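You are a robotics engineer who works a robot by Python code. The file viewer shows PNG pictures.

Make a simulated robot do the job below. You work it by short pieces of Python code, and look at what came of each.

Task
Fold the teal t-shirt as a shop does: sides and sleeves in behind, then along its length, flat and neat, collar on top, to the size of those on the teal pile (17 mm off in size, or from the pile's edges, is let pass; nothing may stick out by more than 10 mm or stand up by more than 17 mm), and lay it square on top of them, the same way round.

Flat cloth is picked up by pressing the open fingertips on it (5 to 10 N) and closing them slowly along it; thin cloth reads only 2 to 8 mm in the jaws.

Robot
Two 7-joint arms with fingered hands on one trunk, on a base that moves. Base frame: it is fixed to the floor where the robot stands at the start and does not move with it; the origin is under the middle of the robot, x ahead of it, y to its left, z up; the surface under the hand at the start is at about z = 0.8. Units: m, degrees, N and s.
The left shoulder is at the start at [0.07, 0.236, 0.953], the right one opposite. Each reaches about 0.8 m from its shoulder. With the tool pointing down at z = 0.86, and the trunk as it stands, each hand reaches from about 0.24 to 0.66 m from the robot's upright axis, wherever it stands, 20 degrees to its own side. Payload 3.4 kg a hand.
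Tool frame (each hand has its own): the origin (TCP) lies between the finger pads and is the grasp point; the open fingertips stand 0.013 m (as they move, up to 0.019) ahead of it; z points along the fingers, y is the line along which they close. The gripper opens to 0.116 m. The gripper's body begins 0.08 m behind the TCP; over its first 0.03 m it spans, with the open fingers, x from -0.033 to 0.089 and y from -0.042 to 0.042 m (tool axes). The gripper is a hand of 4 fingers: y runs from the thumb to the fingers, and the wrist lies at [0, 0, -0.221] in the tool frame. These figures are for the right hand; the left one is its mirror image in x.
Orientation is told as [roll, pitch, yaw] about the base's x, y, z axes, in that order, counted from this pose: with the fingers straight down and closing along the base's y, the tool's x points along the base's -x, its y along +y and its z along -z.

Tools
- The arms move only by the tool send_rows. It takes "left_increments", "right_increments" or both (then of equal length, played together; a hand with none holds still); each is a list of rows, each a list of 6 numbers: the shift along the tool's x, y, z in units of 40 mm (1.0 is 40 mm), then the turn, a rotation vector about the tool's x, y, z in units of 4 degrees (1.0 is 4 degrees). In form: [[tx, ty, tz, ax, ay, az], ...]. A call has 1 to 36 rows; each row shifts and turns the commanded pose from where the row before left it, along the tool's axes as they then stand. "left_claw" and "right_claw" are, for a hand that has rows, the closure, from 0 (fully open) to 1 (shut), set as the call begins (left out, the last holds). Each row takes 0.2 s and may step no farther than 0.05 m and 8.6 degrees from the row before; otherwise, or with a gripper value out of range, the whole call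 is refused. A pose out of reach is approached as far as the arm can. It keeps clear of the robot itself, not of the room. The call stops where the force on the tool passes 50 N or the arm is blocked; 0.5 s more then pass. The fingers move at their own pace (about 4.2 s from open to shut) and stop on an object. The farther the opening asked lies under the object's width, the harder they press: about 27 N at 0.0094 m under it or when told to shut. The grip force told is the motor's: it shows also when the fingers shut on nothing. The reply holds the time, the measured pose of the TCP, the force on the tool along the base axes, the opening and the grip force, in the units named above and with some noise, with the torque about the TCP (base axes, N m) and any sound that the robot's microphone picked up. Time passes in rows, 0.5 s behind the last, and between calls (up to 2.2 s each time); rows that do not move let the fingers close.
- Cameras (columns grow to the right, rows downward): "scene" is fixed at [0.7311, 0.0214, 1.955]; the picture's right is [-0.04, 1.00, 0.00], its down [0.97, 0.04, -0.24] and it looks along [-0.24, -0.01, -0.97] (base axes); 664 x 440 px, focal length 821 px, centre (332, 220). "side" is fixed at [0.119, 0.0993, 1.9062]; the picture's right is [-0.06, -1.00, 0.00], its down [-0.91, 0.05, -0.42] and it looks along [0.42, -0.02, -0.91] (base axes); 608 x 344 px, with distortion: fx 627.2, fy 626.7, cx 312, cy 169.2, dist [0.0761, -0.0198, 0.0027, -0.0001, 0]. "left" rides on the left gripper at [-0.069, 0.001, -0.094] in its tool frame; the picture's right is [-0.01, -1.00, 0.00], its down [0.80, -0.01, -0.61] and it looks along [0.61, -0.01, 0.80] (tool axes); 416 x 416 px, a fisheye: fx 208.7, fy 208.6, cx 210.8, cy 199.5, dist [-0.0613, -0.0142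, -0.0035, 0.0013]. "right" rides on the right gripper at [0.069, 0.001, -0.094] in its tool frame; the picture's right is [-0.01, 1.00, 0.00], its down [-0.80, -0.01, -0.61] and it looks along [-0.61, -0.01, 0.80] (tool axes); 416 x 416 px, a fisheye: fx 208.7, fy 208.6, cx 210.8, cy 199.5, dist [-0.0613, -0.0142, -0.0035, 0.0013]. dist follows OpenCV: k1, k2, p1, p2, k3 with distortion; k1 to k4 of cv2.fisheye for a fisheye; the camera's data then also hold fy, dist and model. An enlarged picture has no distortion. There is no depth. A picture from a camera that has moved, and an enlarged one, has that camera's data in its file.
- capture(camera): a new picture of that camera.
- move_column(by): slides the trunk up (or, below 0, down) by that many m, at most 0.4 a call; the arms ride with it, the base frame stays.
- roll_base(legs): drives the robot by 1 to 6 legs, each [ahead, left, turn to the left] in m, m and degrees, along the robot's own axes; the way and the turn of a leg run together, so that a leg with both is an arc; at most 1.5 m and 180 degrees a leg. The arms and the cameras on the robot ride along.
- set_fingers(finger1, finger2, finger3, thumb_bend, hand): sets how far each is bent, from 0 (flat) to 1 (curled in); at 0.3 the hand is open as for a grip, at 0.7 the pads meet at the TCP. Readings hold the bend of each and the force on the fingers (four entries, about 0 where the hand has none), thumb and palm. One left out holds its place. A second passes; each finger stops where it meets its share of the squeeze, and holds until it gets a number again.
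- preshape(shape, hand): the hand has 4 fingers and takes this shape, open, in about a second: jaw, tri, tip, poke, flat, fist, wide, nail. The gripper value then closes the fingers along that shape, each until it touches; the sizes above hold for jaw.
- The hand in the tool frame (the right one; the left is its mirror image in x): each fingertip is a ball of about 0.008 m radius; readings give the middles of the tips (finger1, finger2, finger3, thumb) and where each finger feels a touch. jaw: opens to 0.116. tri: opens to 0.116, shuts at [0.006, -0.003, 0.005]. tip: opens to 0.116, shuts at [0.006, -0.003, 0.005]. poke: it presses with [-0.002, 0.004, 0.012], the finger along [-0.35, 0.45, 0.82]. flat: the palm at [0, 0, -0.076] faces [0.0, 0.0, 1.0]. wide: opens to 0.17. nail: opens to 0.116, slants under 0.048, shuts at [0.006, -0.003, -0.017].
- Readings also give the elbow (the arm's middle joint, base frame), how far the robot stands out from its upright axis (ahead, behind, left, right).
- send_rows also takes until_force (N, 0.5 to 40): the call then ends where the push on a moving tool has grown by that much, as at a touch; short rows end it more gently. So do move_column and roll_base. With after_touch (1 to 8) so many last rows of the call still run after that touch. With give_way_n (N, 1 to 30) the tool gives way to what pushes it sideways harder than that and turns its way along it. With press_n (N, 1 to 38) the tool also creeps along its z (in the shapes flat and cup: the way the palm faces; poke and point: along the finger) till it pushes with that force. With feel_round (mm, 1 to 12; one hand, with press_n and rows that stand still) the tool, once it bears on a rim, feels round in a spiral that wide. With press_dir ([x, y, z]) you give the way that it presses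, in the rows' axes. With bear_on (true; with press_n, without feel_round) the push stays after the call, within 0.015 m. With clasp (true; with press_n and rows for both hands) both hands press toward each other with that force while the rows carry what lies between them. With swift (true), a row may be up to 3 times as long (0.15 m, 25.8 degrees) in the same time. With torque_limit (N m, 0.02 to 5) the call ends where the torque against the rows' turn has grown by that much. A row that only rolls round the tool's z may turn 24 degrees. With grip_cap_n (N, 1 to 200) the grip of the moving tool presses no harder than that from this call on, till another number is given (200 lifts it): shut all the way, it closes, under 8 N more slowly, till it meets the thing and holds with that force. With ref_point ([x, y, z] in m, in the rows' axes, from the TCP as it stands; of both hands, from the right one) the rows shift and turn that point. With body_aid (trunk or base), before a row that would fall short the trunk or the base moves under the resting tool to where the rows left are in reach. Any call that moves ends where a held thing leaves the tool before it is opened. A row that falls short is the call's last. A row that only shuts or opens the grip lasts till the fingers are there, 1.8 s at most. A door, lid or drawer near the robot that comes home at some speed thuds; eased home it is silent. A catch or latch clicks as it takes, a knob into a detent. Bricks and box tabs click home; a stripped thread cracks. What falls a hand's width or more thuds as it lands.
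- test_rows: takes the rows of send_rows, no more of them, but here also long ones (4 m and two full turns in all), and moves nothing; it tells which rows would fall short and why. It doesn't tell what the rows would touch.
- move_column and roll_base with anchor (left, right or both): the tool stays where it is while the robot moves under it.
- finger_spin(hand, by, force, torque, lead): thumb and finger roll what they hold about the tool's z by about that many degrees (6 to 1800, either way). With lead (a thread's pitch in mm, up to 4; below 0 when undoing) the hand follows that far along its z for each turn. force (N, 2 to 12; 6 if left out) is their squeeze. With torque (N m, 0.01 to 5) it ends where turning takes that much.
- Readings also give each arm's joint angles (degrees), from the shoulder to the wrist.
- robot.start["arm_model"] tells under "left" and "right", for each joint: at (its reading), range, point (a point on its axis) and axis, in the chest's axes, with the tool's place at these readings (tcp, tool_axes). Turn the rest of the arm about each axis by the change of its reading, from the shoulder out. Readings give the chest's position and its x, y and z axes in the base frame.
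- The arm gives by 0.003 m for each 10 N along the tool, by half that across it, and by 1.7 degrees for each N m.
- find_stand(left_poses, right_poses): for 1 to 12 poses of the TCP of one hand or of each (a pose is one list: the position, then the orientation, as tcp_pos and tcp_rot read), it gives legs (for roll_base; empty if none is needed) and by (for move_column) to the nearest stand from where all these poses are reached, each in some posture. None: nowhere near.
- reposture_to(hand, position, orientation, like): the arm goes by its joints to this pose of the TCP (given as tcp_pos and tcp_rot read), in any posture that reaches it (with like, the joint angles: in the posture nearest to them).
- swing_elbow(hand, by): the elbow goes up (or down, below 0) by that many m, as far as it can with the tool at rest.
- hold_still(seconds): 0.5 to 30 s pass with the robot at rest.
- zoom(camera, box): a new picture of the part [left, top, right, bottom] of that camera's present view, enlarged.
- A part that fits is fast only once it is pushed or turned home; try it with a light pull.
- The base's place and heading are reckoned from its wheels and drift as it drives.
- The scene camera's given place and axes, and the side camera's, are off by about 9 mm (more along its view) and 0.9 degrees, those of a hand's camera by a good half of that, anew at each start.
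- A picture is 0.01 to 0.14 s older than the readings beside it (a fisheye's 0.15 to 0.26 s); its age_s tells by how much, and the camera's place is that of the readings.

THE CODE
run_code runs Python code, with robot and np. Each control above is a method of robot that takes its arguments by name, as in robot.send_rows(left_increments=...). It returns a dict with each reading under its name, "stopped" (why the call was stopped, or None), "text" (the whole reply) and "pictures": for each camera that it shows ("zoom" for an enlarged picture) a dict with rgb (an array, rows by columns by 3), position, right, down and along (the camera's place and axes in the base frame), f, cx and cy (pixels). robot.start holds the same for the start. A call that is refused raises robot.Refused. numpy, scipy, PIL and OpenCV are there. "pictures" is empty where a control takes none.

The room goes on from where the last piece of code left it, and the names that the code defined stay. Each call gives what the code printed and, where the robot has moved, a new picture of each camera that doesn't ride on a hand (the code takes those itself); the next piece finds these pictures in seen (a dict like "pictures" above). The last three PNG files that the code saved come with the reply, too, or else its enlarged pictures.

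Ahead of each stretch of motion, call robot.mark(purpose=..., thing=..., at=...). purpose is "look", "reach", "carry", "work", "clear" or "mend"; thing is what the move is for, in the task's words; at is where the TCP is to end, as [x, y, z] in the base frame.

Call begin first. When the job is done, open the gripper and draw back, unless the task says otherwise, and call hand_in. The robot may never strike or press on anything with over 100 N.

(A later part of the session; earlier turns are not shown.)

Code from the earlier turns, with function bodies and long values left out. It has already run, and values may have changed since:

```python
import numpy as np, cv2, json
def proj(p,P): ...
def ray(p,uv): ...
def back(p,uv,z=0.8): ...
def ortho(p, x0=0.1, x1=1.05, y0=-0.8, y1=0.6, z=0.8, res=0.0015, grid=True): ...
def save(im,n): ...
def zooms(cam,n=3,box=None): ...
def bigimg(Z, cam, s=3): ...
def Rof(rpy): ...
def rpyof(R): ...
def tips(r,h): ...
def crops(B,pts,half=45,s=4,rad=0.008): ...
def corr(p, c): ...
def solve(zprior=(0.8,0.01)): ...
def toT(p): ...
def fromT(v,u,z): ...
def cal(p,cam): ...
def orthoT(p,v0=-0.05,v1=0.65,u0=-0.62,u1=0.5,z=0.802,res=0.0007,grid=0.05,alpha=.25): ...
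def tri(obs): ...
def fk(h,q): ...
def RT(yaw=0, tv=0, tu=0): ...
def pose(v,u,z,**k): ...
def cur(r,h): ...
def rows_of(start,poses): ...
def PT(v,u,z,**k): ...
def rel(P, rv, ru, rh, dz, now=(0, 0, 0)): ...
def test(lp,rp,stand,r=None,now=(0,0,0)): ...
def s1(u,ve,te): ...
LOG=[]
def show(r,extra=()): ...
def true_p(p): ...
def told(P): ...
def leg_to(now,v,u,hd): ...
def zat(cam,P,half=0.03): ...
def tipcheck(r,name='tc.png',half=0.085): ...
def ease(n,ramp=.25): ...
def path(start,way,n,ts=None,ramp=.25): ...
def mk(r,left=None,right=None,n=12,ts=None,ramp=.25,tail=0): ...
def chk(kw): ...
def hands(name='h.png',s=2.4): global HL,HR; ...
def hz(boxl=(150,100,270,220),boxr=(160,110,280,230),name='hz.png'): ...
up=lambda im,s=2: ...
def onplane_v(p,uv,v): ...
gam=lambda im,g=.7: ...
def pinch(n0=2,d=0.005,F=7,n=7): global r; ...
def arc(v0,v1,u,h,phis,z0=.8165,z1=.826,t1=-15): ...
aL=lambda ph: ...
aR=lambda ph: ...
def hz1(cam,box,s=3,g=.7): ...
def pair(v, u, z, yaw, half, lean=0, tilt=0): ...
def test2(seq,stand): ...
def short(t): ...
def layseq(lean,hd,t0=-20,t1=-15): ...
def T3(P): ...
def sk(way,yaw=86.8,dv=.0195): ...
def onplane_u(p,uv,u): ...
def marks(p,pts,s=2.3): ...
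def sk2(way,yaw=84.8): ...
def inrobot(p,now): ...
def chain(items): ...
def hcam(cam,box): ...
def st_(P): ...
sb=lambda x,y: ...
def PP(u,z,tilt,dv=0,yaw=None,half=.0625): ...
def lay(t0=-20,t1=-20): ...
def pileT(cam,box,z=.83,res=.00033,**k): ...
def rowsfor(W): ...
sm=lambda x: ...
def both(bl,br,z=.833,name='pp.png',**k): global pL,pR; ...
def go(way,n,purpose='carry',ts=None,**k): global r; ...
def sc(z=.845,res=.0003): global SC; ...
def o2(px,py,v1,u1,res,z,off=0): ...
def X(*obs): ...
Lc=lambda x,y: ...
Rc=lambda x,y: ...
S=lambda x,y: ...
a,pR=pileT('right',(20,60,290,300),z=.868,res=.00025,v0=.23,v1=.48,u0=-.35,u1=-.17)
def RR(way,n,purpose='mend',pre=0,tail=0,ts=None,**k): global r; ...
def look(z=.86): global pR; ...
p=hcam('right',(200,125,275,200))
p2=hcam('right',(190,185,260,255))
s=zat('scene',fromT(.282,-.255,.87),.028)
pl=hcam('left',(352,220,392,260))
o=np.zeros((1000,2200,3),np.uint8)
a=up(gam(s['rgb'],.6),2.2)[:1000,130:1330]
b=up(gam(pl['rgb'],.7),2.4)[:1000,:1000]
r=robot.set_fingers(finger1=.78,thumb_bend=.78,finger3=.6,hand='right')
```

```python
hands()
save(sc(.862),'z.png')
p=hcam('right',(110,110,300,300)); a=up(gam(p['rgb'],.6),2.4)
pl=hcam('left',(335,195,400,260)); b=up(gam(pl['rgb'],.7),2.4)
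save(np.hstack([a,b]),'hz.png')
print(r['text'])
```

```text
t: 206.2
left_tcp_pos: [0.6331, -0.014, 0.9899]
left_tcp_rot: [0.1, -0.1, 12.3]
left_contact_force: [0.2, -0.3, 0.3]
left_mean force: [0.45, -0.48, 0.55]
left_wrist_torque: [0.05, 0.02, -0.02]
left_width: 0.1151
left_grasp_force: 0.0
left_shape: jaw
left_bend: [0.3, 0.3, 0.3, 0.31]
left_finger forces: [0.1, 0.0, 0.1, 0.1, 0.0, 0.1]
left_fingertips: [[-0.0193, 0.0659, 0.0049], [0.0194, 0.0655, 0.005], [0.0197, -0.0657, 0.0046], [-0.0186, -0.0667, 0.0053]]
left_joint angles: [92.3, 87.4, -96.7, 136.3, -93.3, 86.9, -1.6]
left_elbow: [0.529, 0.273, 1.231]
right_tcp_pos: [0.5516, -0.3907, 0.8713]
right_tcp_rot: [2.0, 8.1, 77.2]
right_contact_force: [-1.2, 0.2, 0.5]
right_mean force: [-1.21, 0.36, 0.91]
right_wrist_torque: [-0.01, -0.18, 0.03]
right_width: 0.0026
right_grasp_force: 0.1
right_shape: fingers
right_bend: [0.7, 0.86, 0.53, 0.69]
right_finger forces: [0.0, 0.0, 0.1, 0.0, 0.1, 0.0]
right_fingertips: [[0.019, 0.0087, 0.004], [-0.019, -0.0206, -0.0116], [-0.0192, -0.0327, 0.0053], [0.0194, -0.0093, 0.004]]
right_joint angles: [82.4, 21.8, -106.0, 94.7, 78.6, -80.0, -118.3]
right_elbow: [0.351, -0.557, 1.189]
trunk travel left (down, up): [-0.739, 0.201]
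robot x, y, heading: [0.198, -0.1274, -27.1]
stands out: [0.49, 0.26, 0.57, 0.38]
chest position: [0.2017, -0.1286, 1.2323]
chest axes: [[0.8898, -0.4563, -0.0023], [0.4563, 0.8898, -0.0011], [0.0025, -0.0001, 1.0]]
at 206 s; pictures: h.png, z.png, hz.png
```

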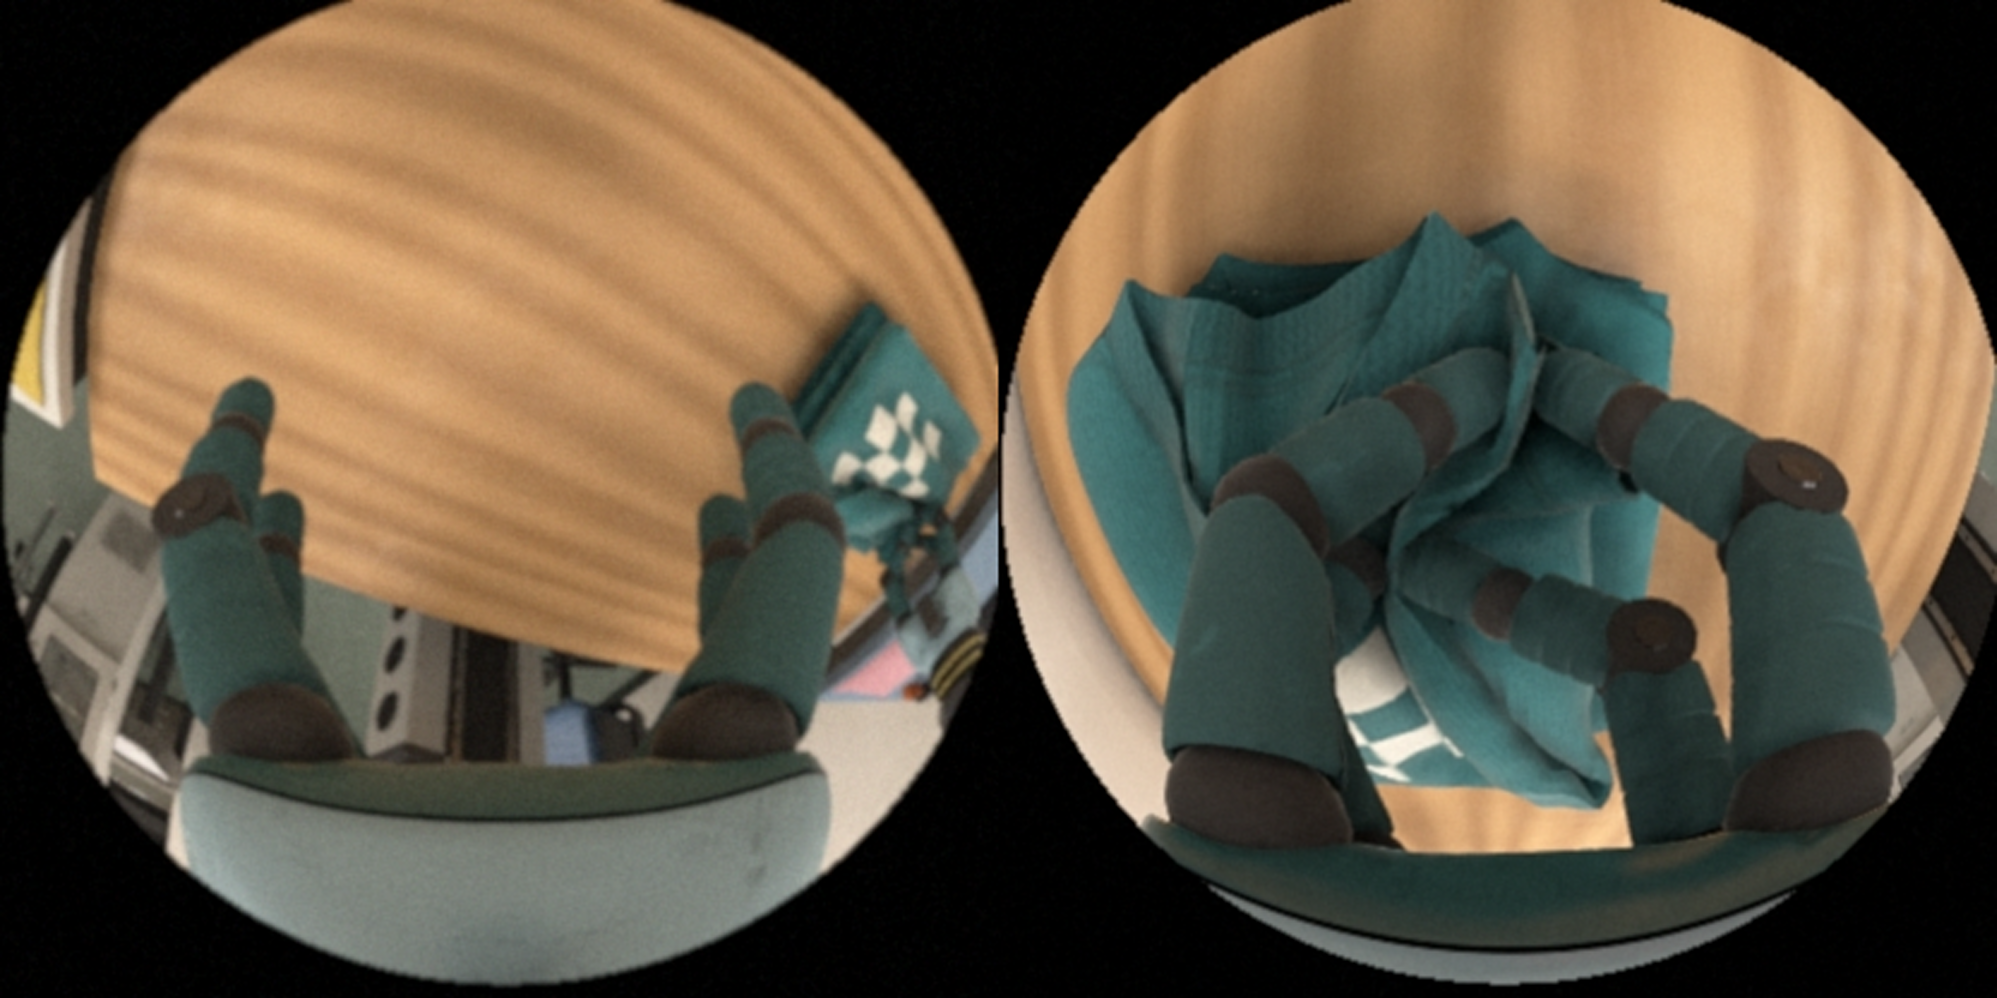

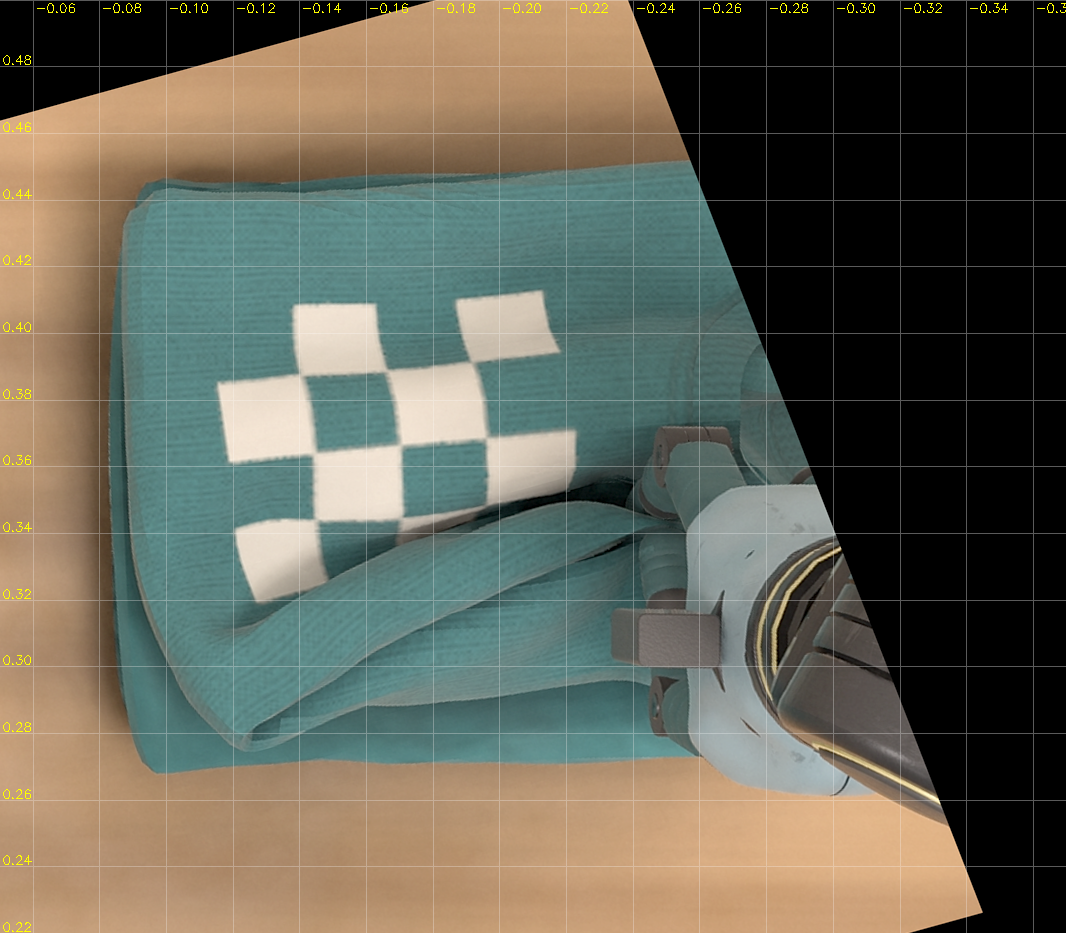

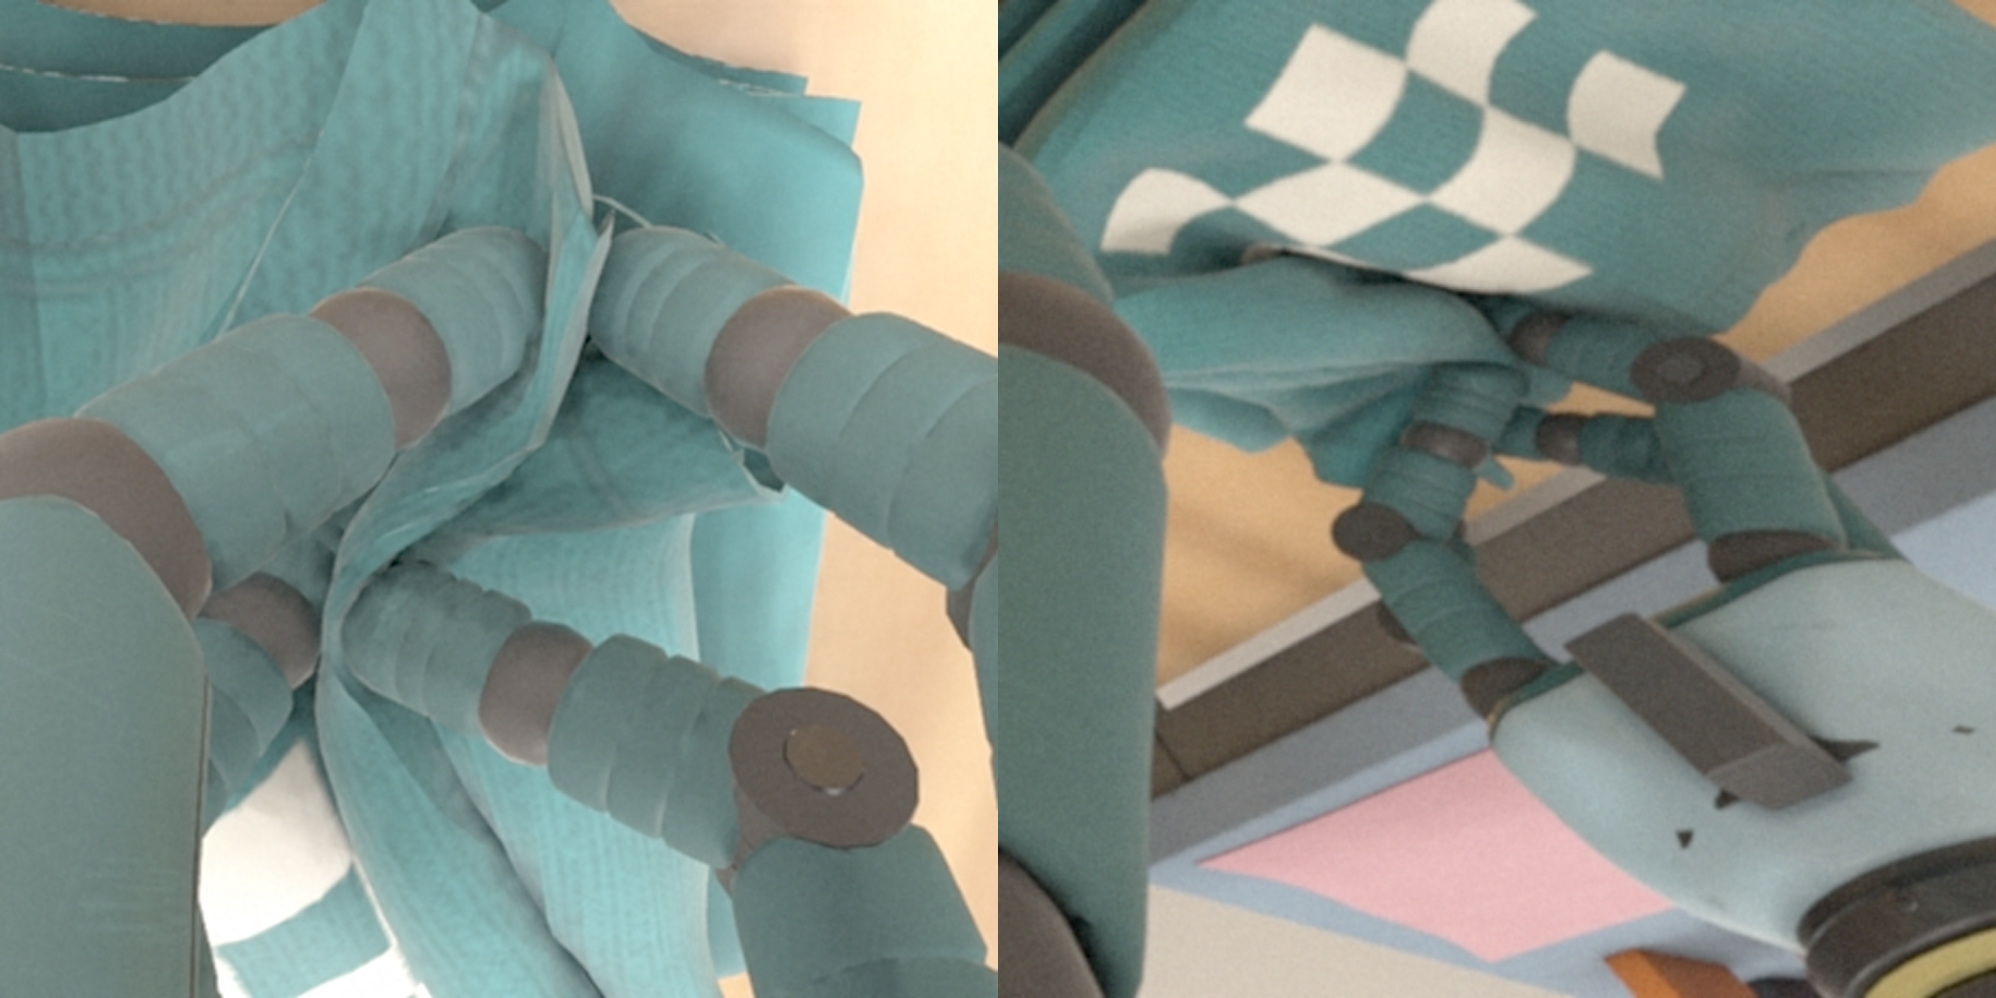

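```python
def SF(**k):
    global r
    r=robot.set_fingers(hand='right',**k); LOG.append(r)
    print(r['t'],r['stopped'],r['right_bend'],r['right_contact_force'],r['right_width'],r['right_grasp_force'],[T3(x) for x in true_p(tips(r,'right'))])
robot.mark(purpose='mend',thing='teal t-shirt',at=[float(x) for x in true_p(r['right_tcp_pos'])])
SF(finger3=.8)
if r['right_bend'][1]>.74: SF(finger2=.7)
save(sc(.862),'z.png')
p=hcam('right',(110,110,300,300)); a=up(gam(p['rgb'],.6),2.4)
pl=hcam('left',(335,195,400,260)); b=up(gam(pl['rgb'],.7),2.4)
save(np.hstack([a,b]),'hz.png')
```

```text
207.1 None [0.7, 0.86, 0.53, 0.69] [-0.8, 0.4, 0.4] 0.0022 0.2 [array([ 0.3051, -0.2855,  0.8706]), array([ 0.335 , -0.2454,  0.8794]), array([ 0.3457, -0.2475,  0.8614]), array([ 0.3232, -0.2856,  0.8698])]
208.4 None [0.7, 0.67, 0.74, 0.69] [-0.7, 0.3, 0.9] 0.0019 0.1 [array([ 0.3052, -0.2845,  0.8715]), array([ 0.3019, -0.248 ,  0.8631]), array([ 0.3159, -0.2472,  0.8708]), array([ 0.3227, -0.2845,  0.8697])]
at 212 s; pictures: scene, side, z.png, hz.png
```

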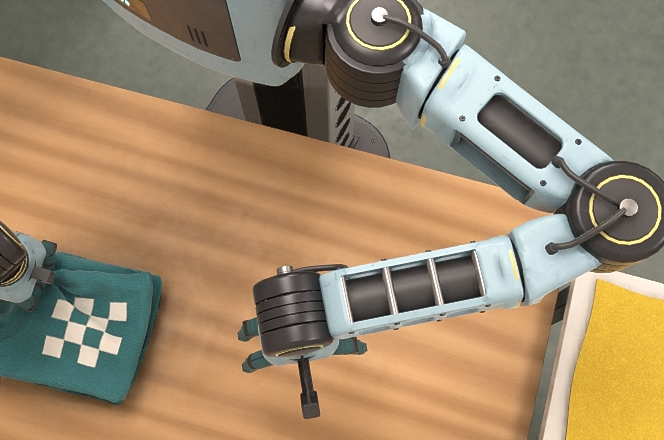

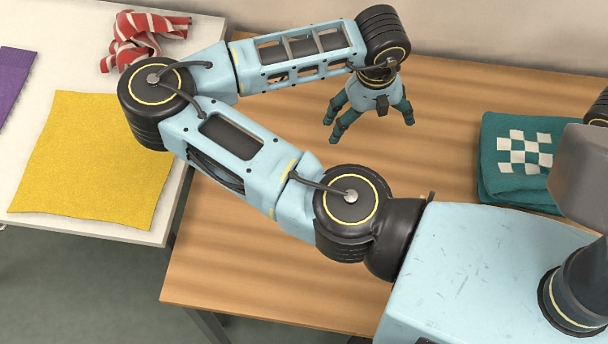

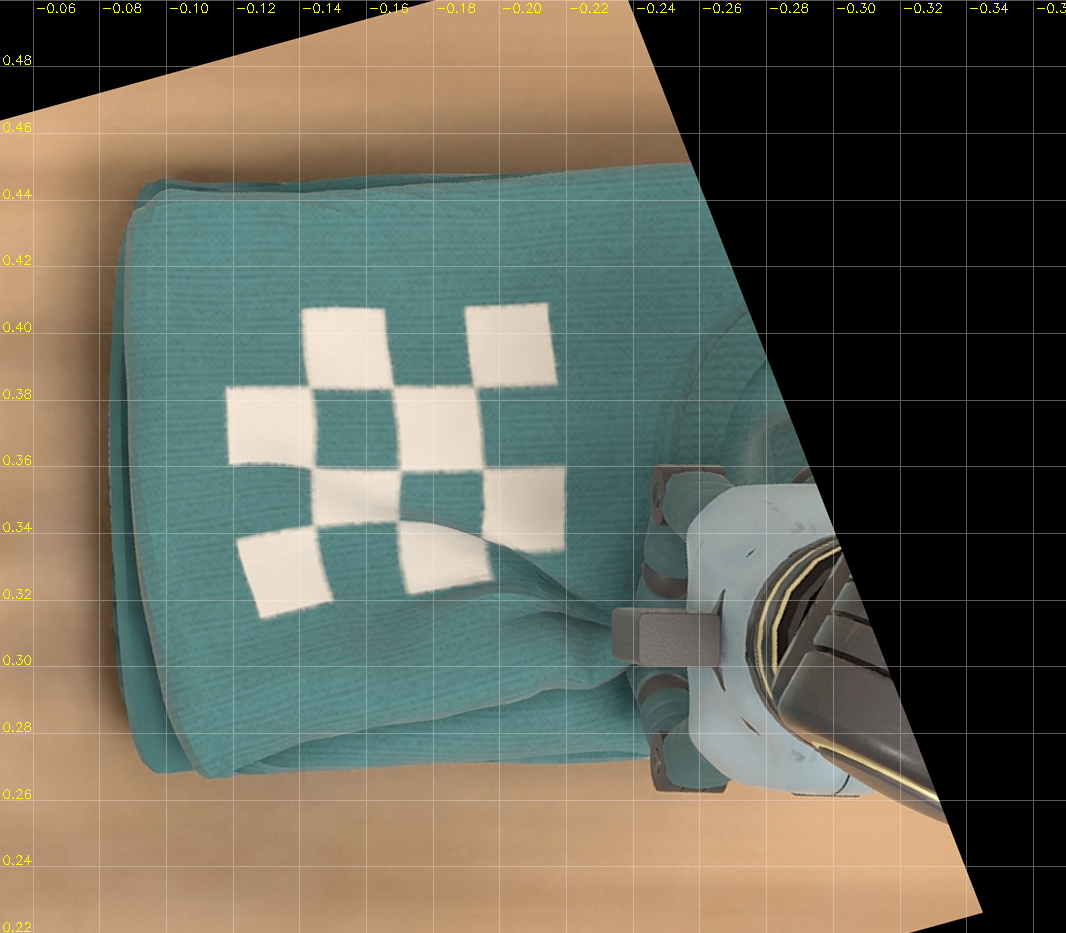

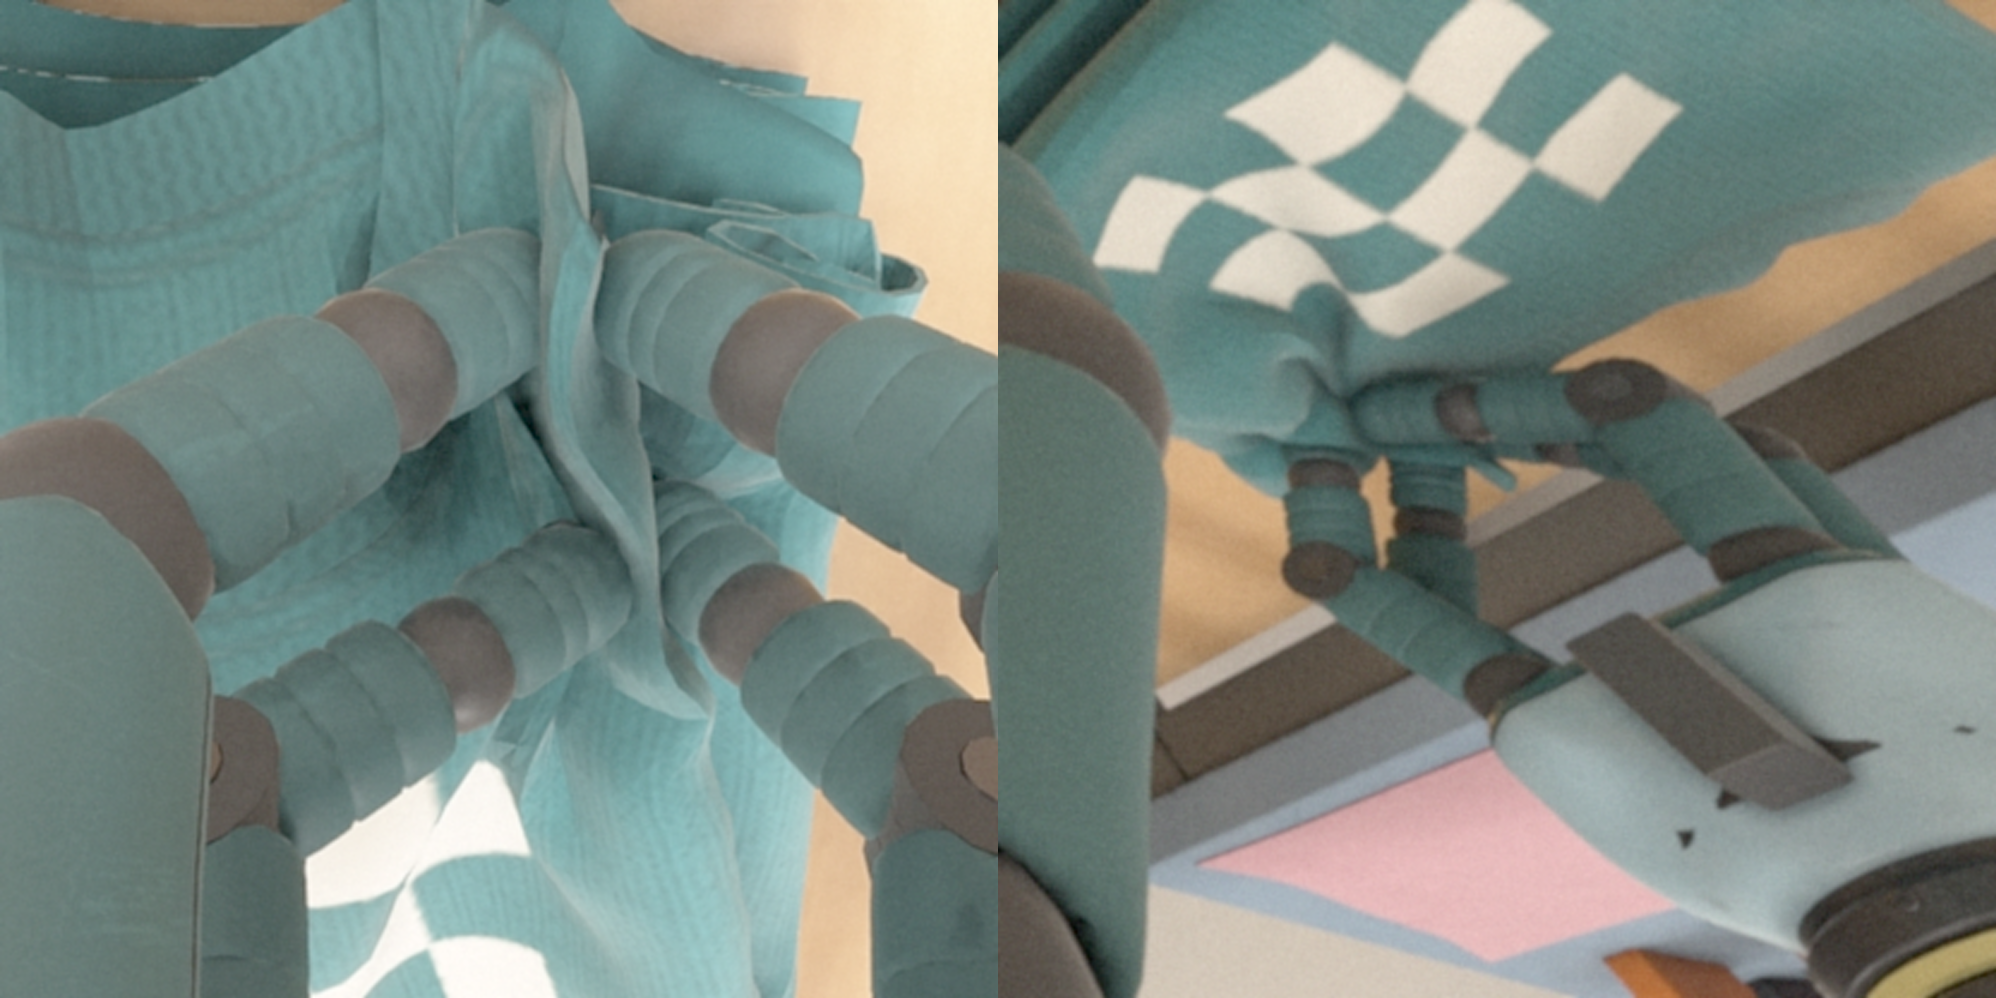

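```python
SF(finger1=.85,thumb_bend=.85,finger2=.67,finger3=.62)
look()
```

```text
214.7 None [0.69, 0.67, 0.63, 0.75] [-0.9, 0.2, 0.2] 0.0019 0.0 [array([ 0.3028, -0.2852,  0.8719]), array([ 0.301 , -0.2479,  0.8643]), array([ 0.3327, -0.2478,  0.8639]), array([ 0.3203, -0.2858,  0.8707])]
at 215 s; pictures: scene, side, hz.png
```

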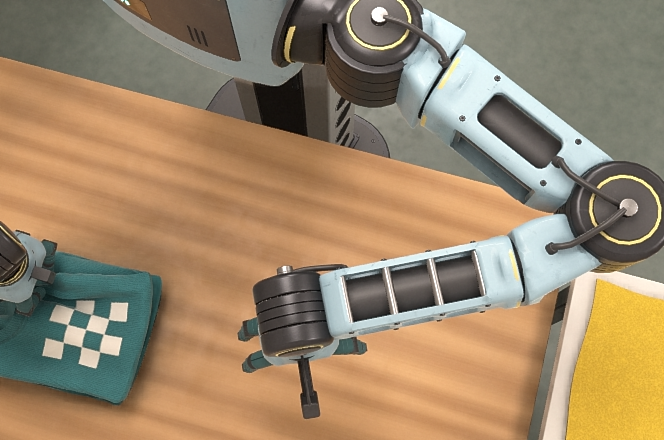

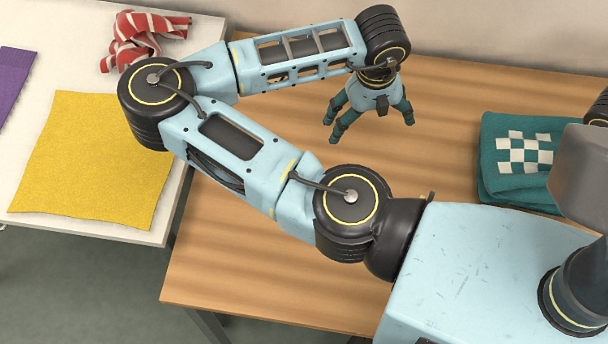

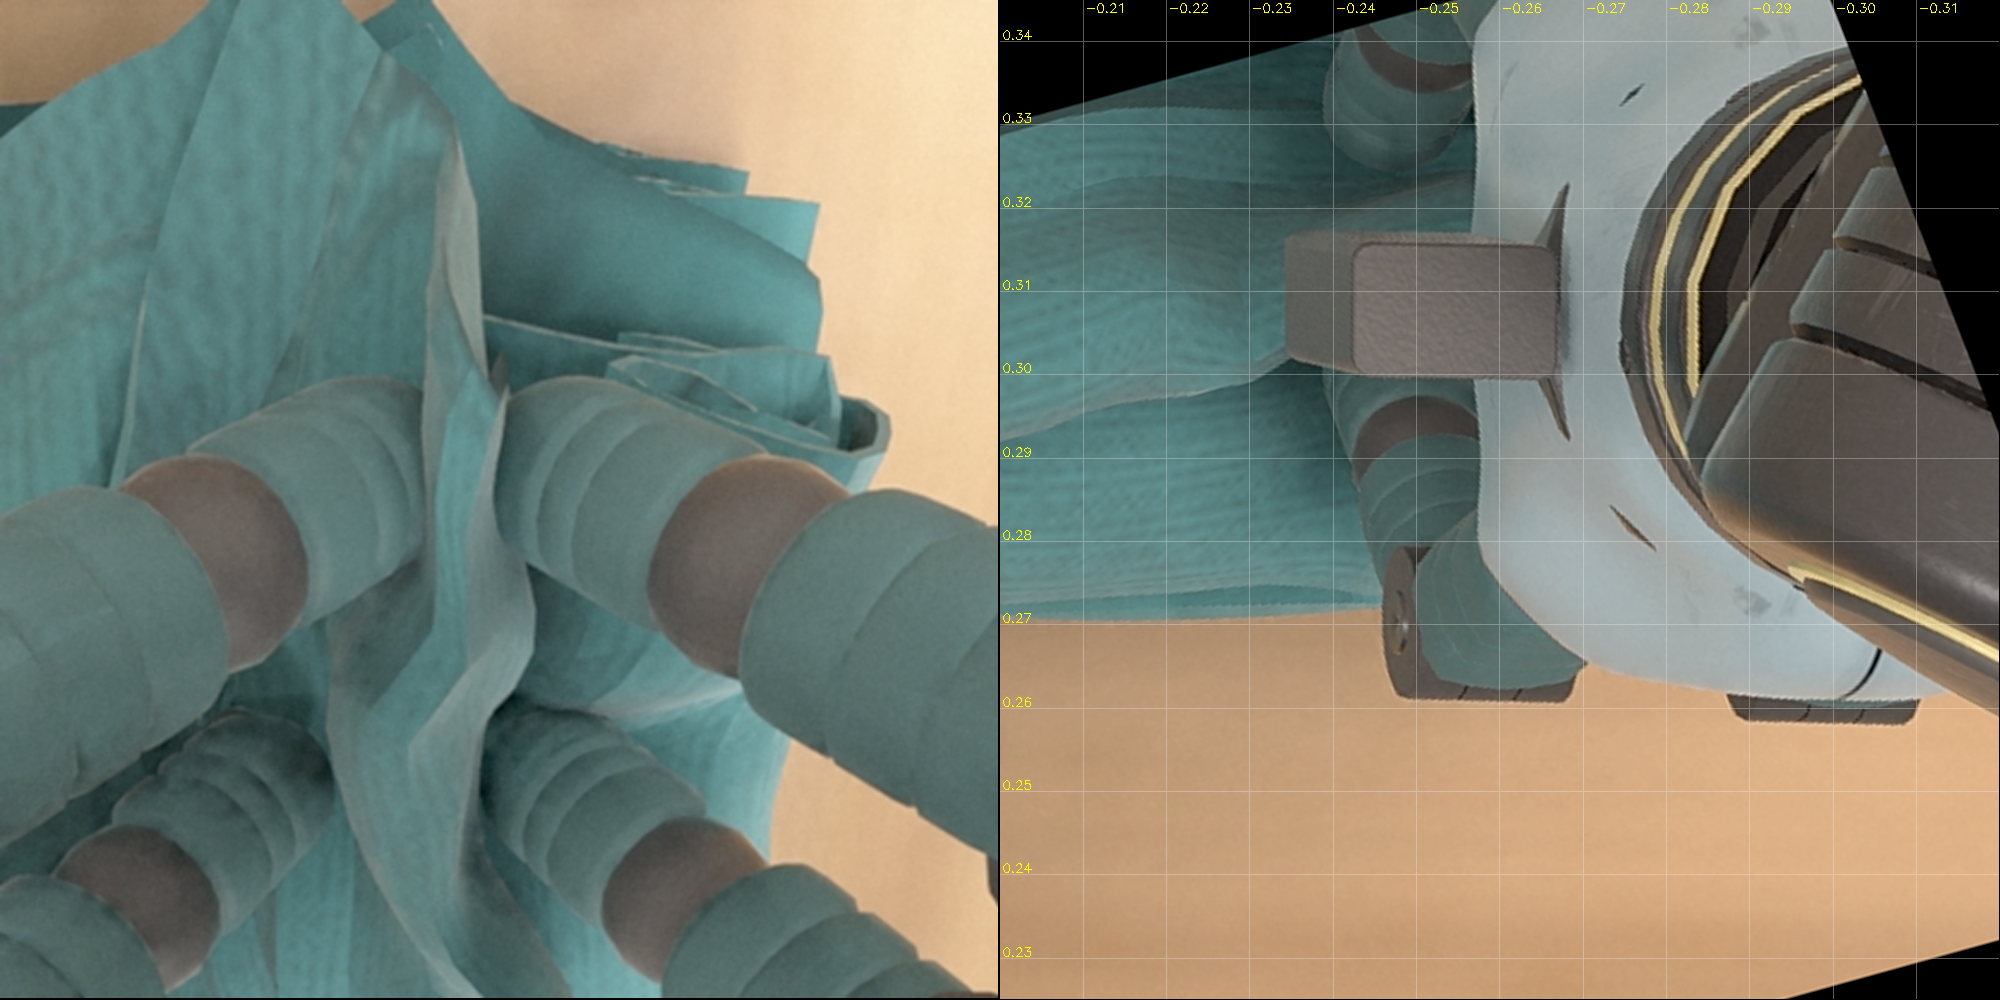

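```python
RR([(.311,-.265,.888,4,0)],5)
look()
print(r['right_bend'])
```

```text
right_increments 5 max step 0.004315404175547899 deg 2.1069043292024023
every row is in reach
216.4 None [ 0.3111 -0.265   0.8885] [0.1, -0.2, -0.4] 0.0019 [array([ 0.2998, -0.2844,  0.8869]), array([ 0.2985, -0.2461,  0.8845]), array([ 0.33  , -0.2455,  0.8817]), array([ 0.3173, -0.2847,  0.885 ])]
[0.69, 0.67, 0.62, 0.75]
at 216 s; pictures: scene, side, hz.png
```

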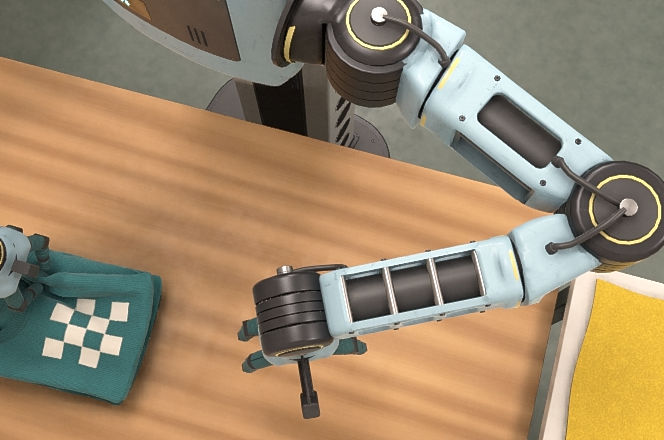

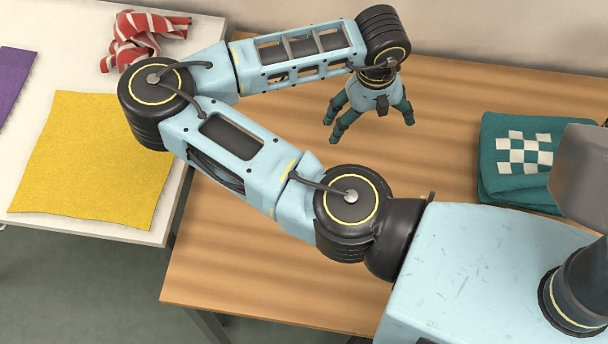

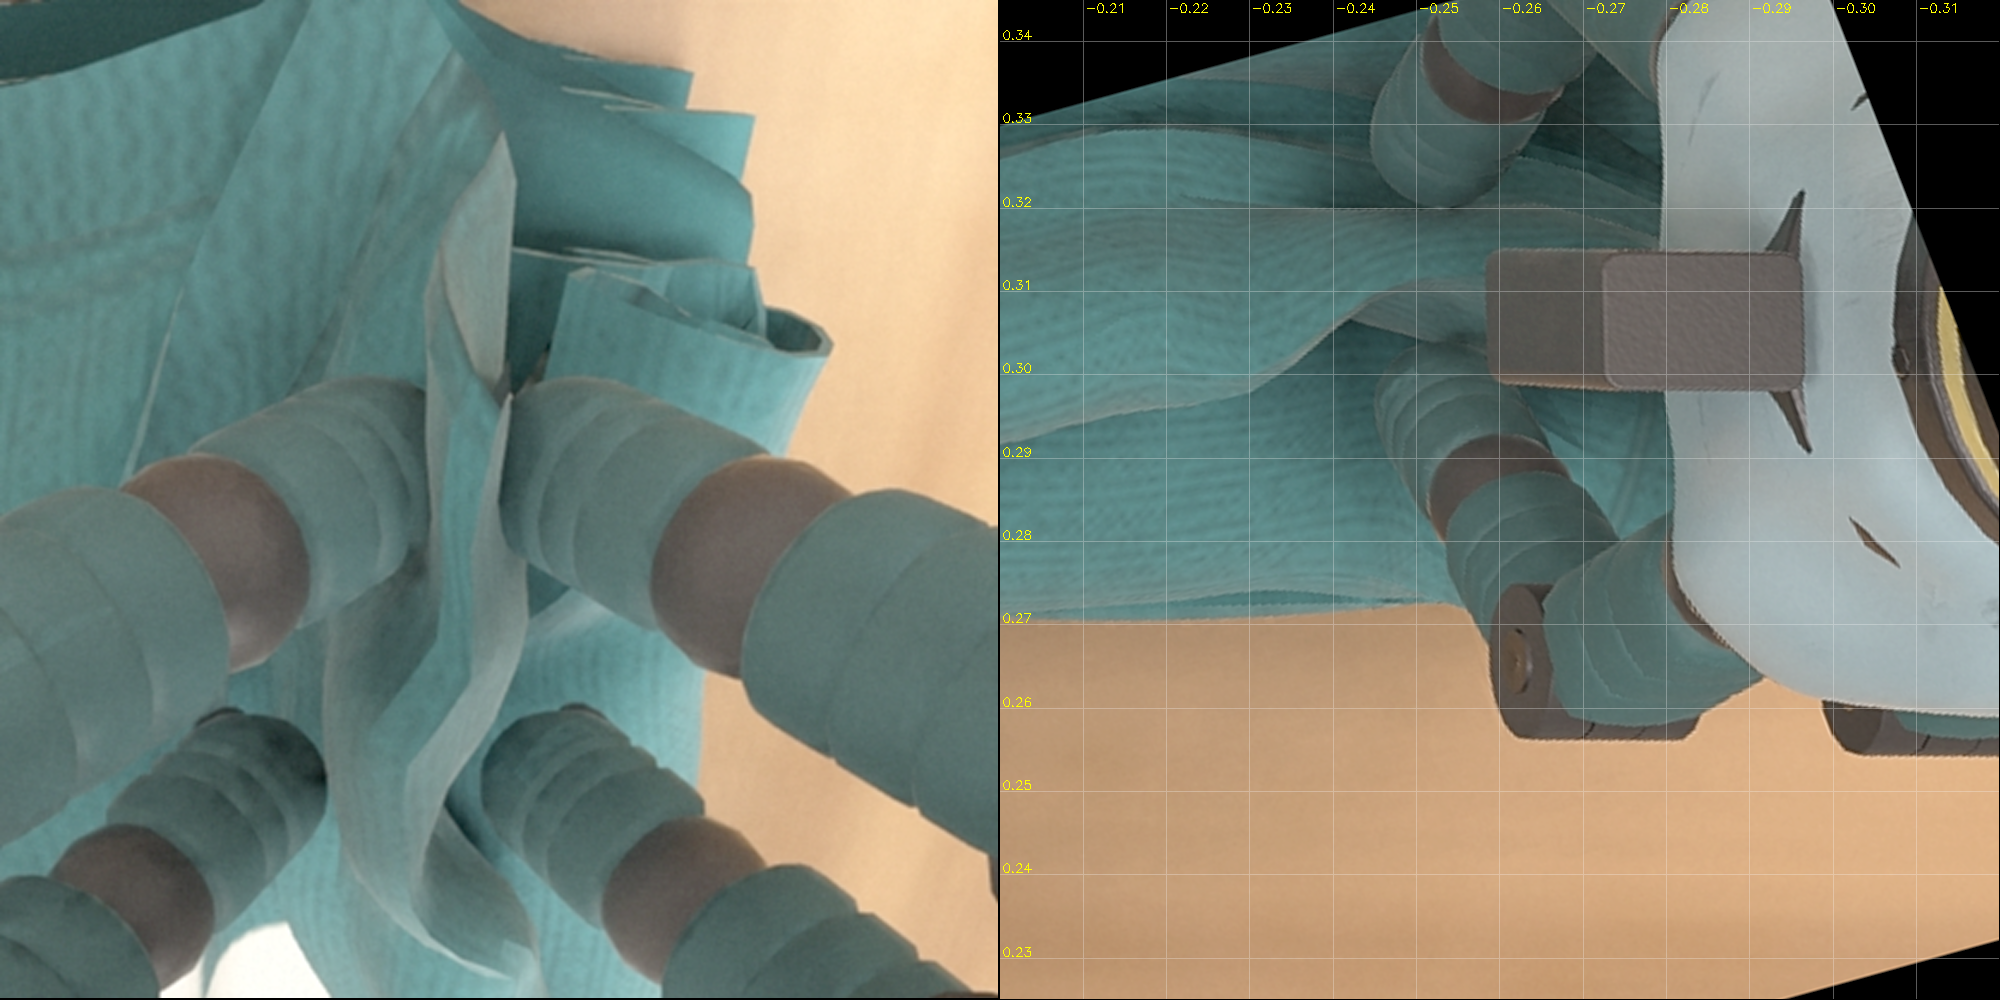

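```python
RR([(.299,-.2655,.888,9,0),(.289,-.266,.884,15,0)],7)
look()
save(sc(.862),'z.png')
```

```text
right_increments 7 max step 0.004052327966397869 deg 2.2378880839511797
every row is in reach
218.2 None [ 0.2888 -0.2662  0.8836] [-0.2, 0.1, -0.1] 0.0019 [array([ 0.2758, -0.2852,  0.8845]), array([ 0.2757, -0.2472,  0.882 ]), array([ 0.3061, -0.2467,  0.8733]), array([ 0.2916, -0.2855,  0.881 ])]
at 220 s; pictures: scene, side, hz.png, z.png
```

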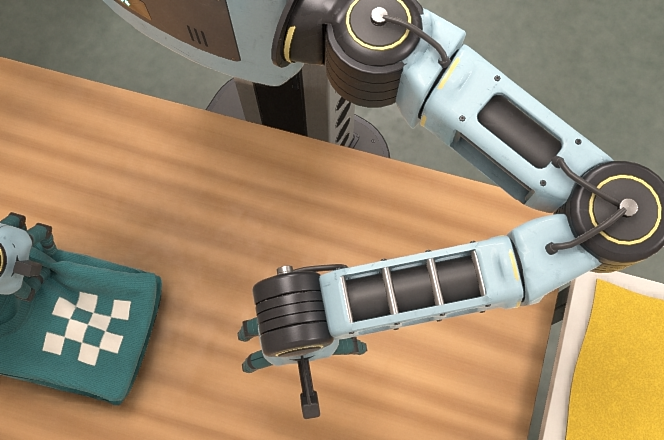

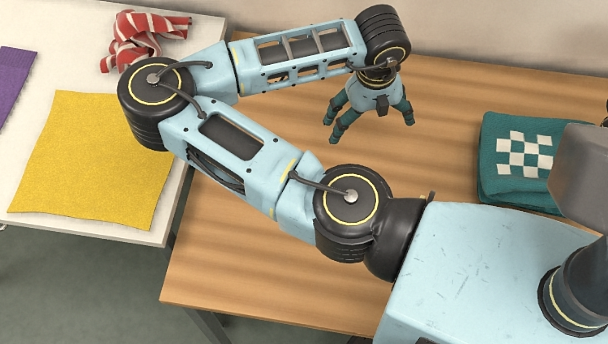

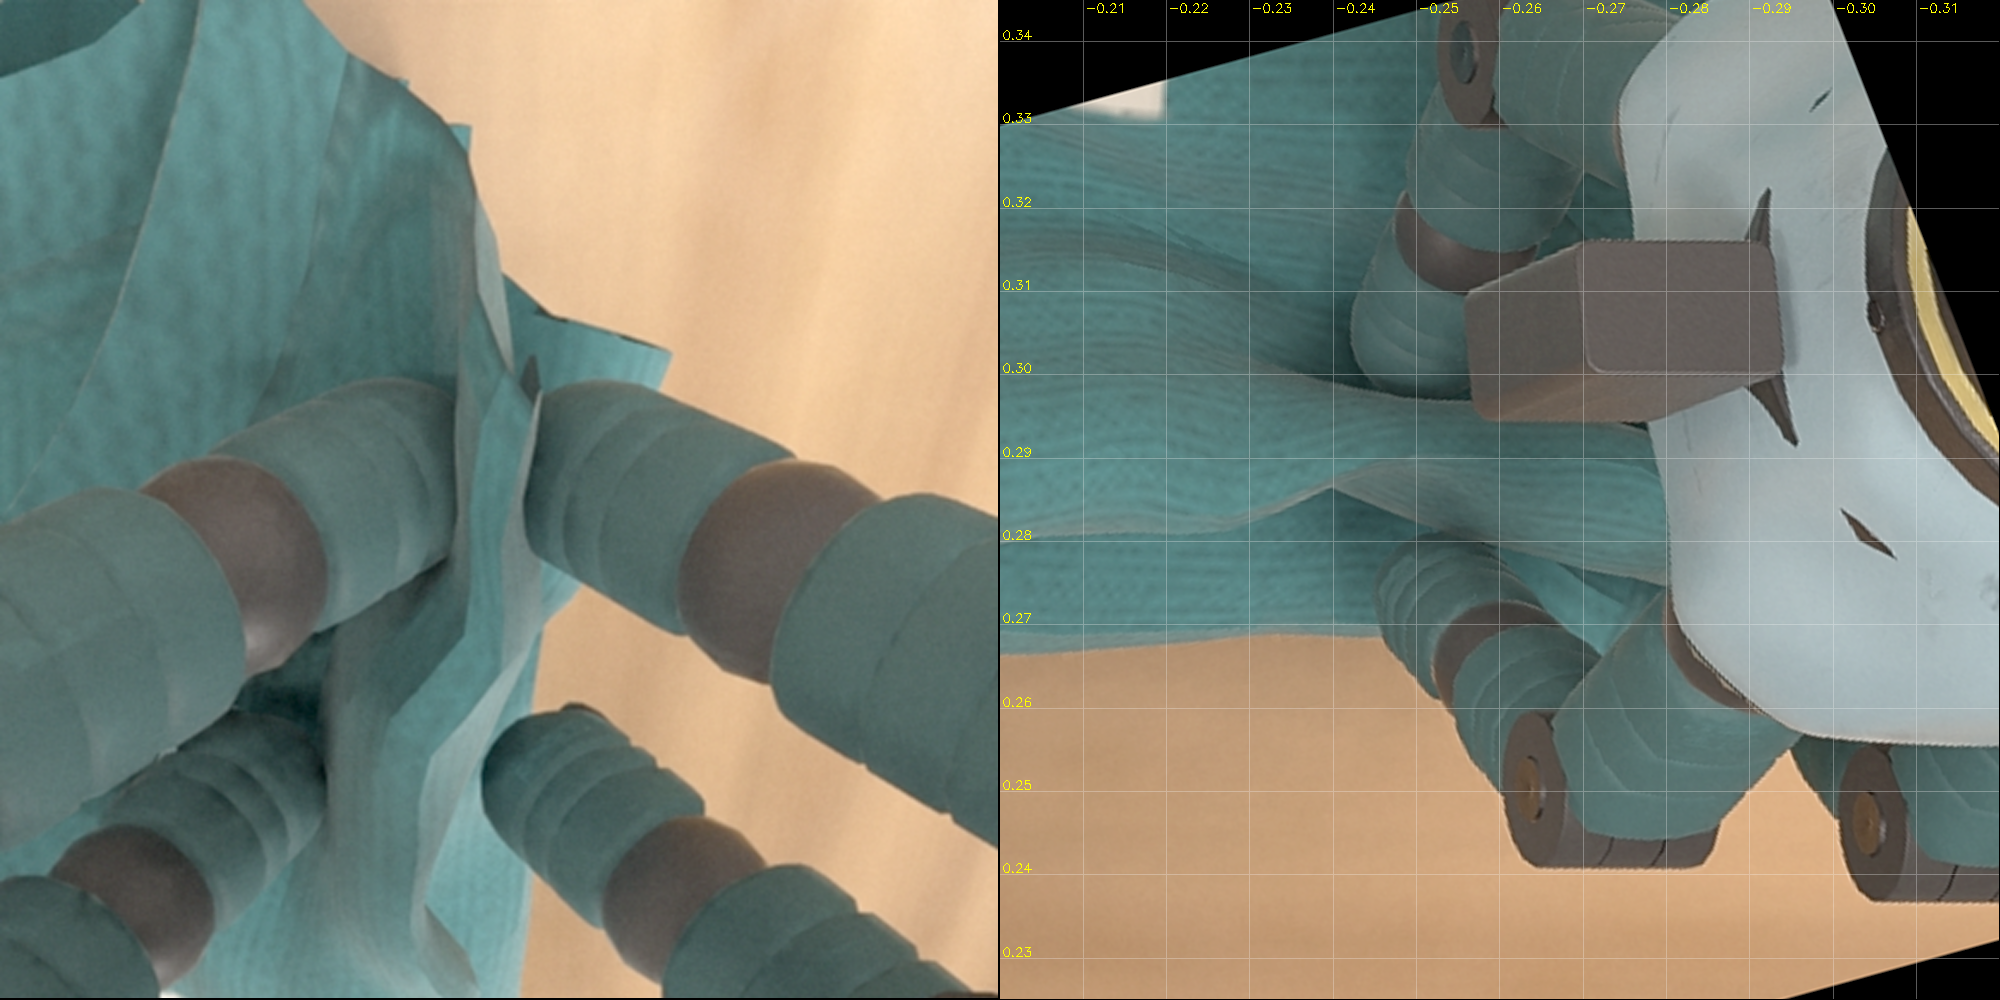

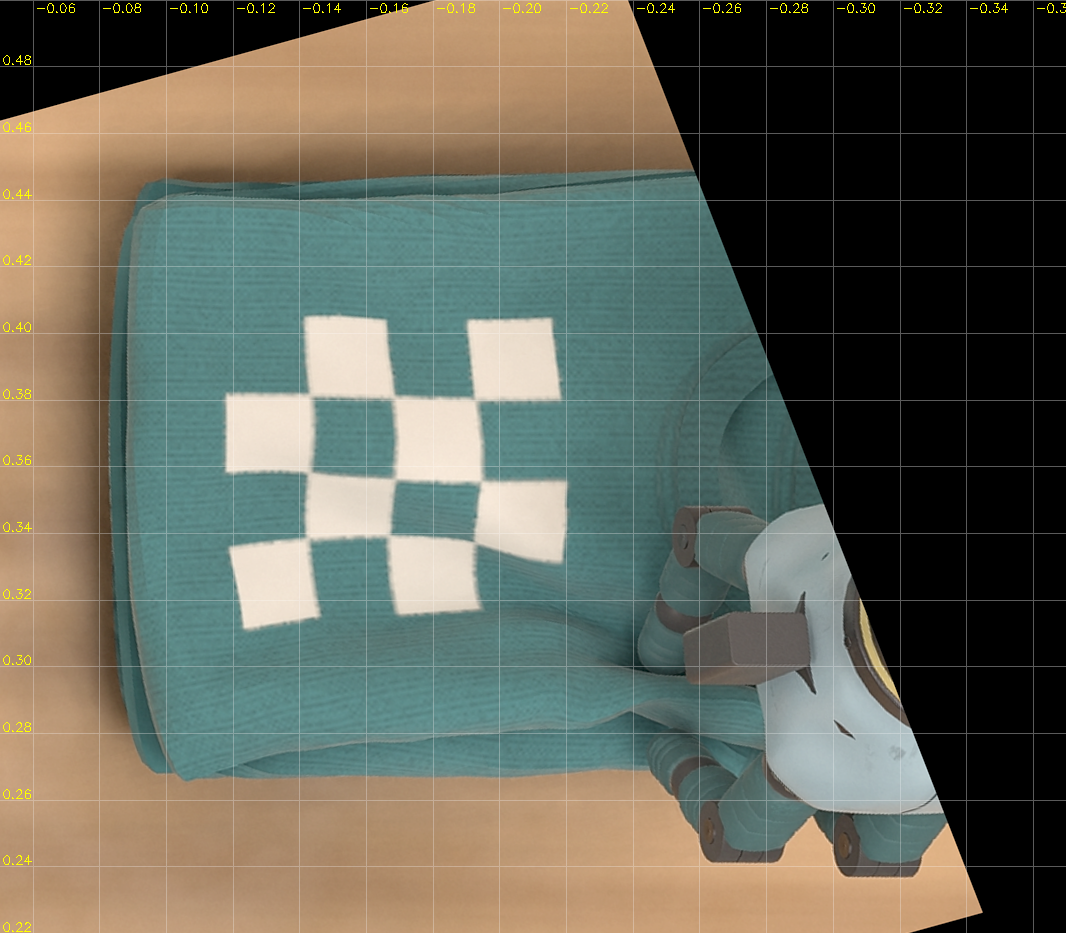

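```python
print([T3(back(pR,[(670/2.4,353/2.4)],z)[0]) for z in(.845,.855)])
RR([(.2875,-.266,.878,18,0)],3)
RR([(.2865,-.266,.884,18,0),(.282,-.266,.905,12,0),(.278,-.268,.935,0,0)],9,purpose='clear',pre=2,right_claw=.78)
hands()
look()
save(sc(.862),'z.png')
```

```text
[array([ 0.2499, -0.2761,  0.845 ]), array([ 0.2551, -0.2804,  0.855 ])]
right_increments 3 max step 0.002306148254458193 deg 1.2844157597494397
every row is in reach
222.2 None [ 0.2875 -0.2657  0.8785] [-1.1, 0.2, 0.4] 0.0019 [array([ 0.2733, -0.2843,  0.8818]), array([ 0.2745, -0.2466,  0.8776]), array([ 0.3044, -0.2463,  0.8673]), array([ 0.2897, -0.2847,  0.8759])]
right_increments 11 max step 0.008113838670324117 deg 3.3096898593688033
every row is in reach
225.1 None [ 0.2777 -0.2679  0.9347] [0.0, 0.5, -0.1] 0.0244 [array([ 0.2564, -0.2867,  0.9295]), array([ 0.2573, -0.249 ,  0.9309]), array([ 0.2985, -0.2493,  0.9299]), array([ 0.2985, -0.287 ,  0.9291])]
at 225 s; pictures: scene, side, h.png, hz.png, z.png
```

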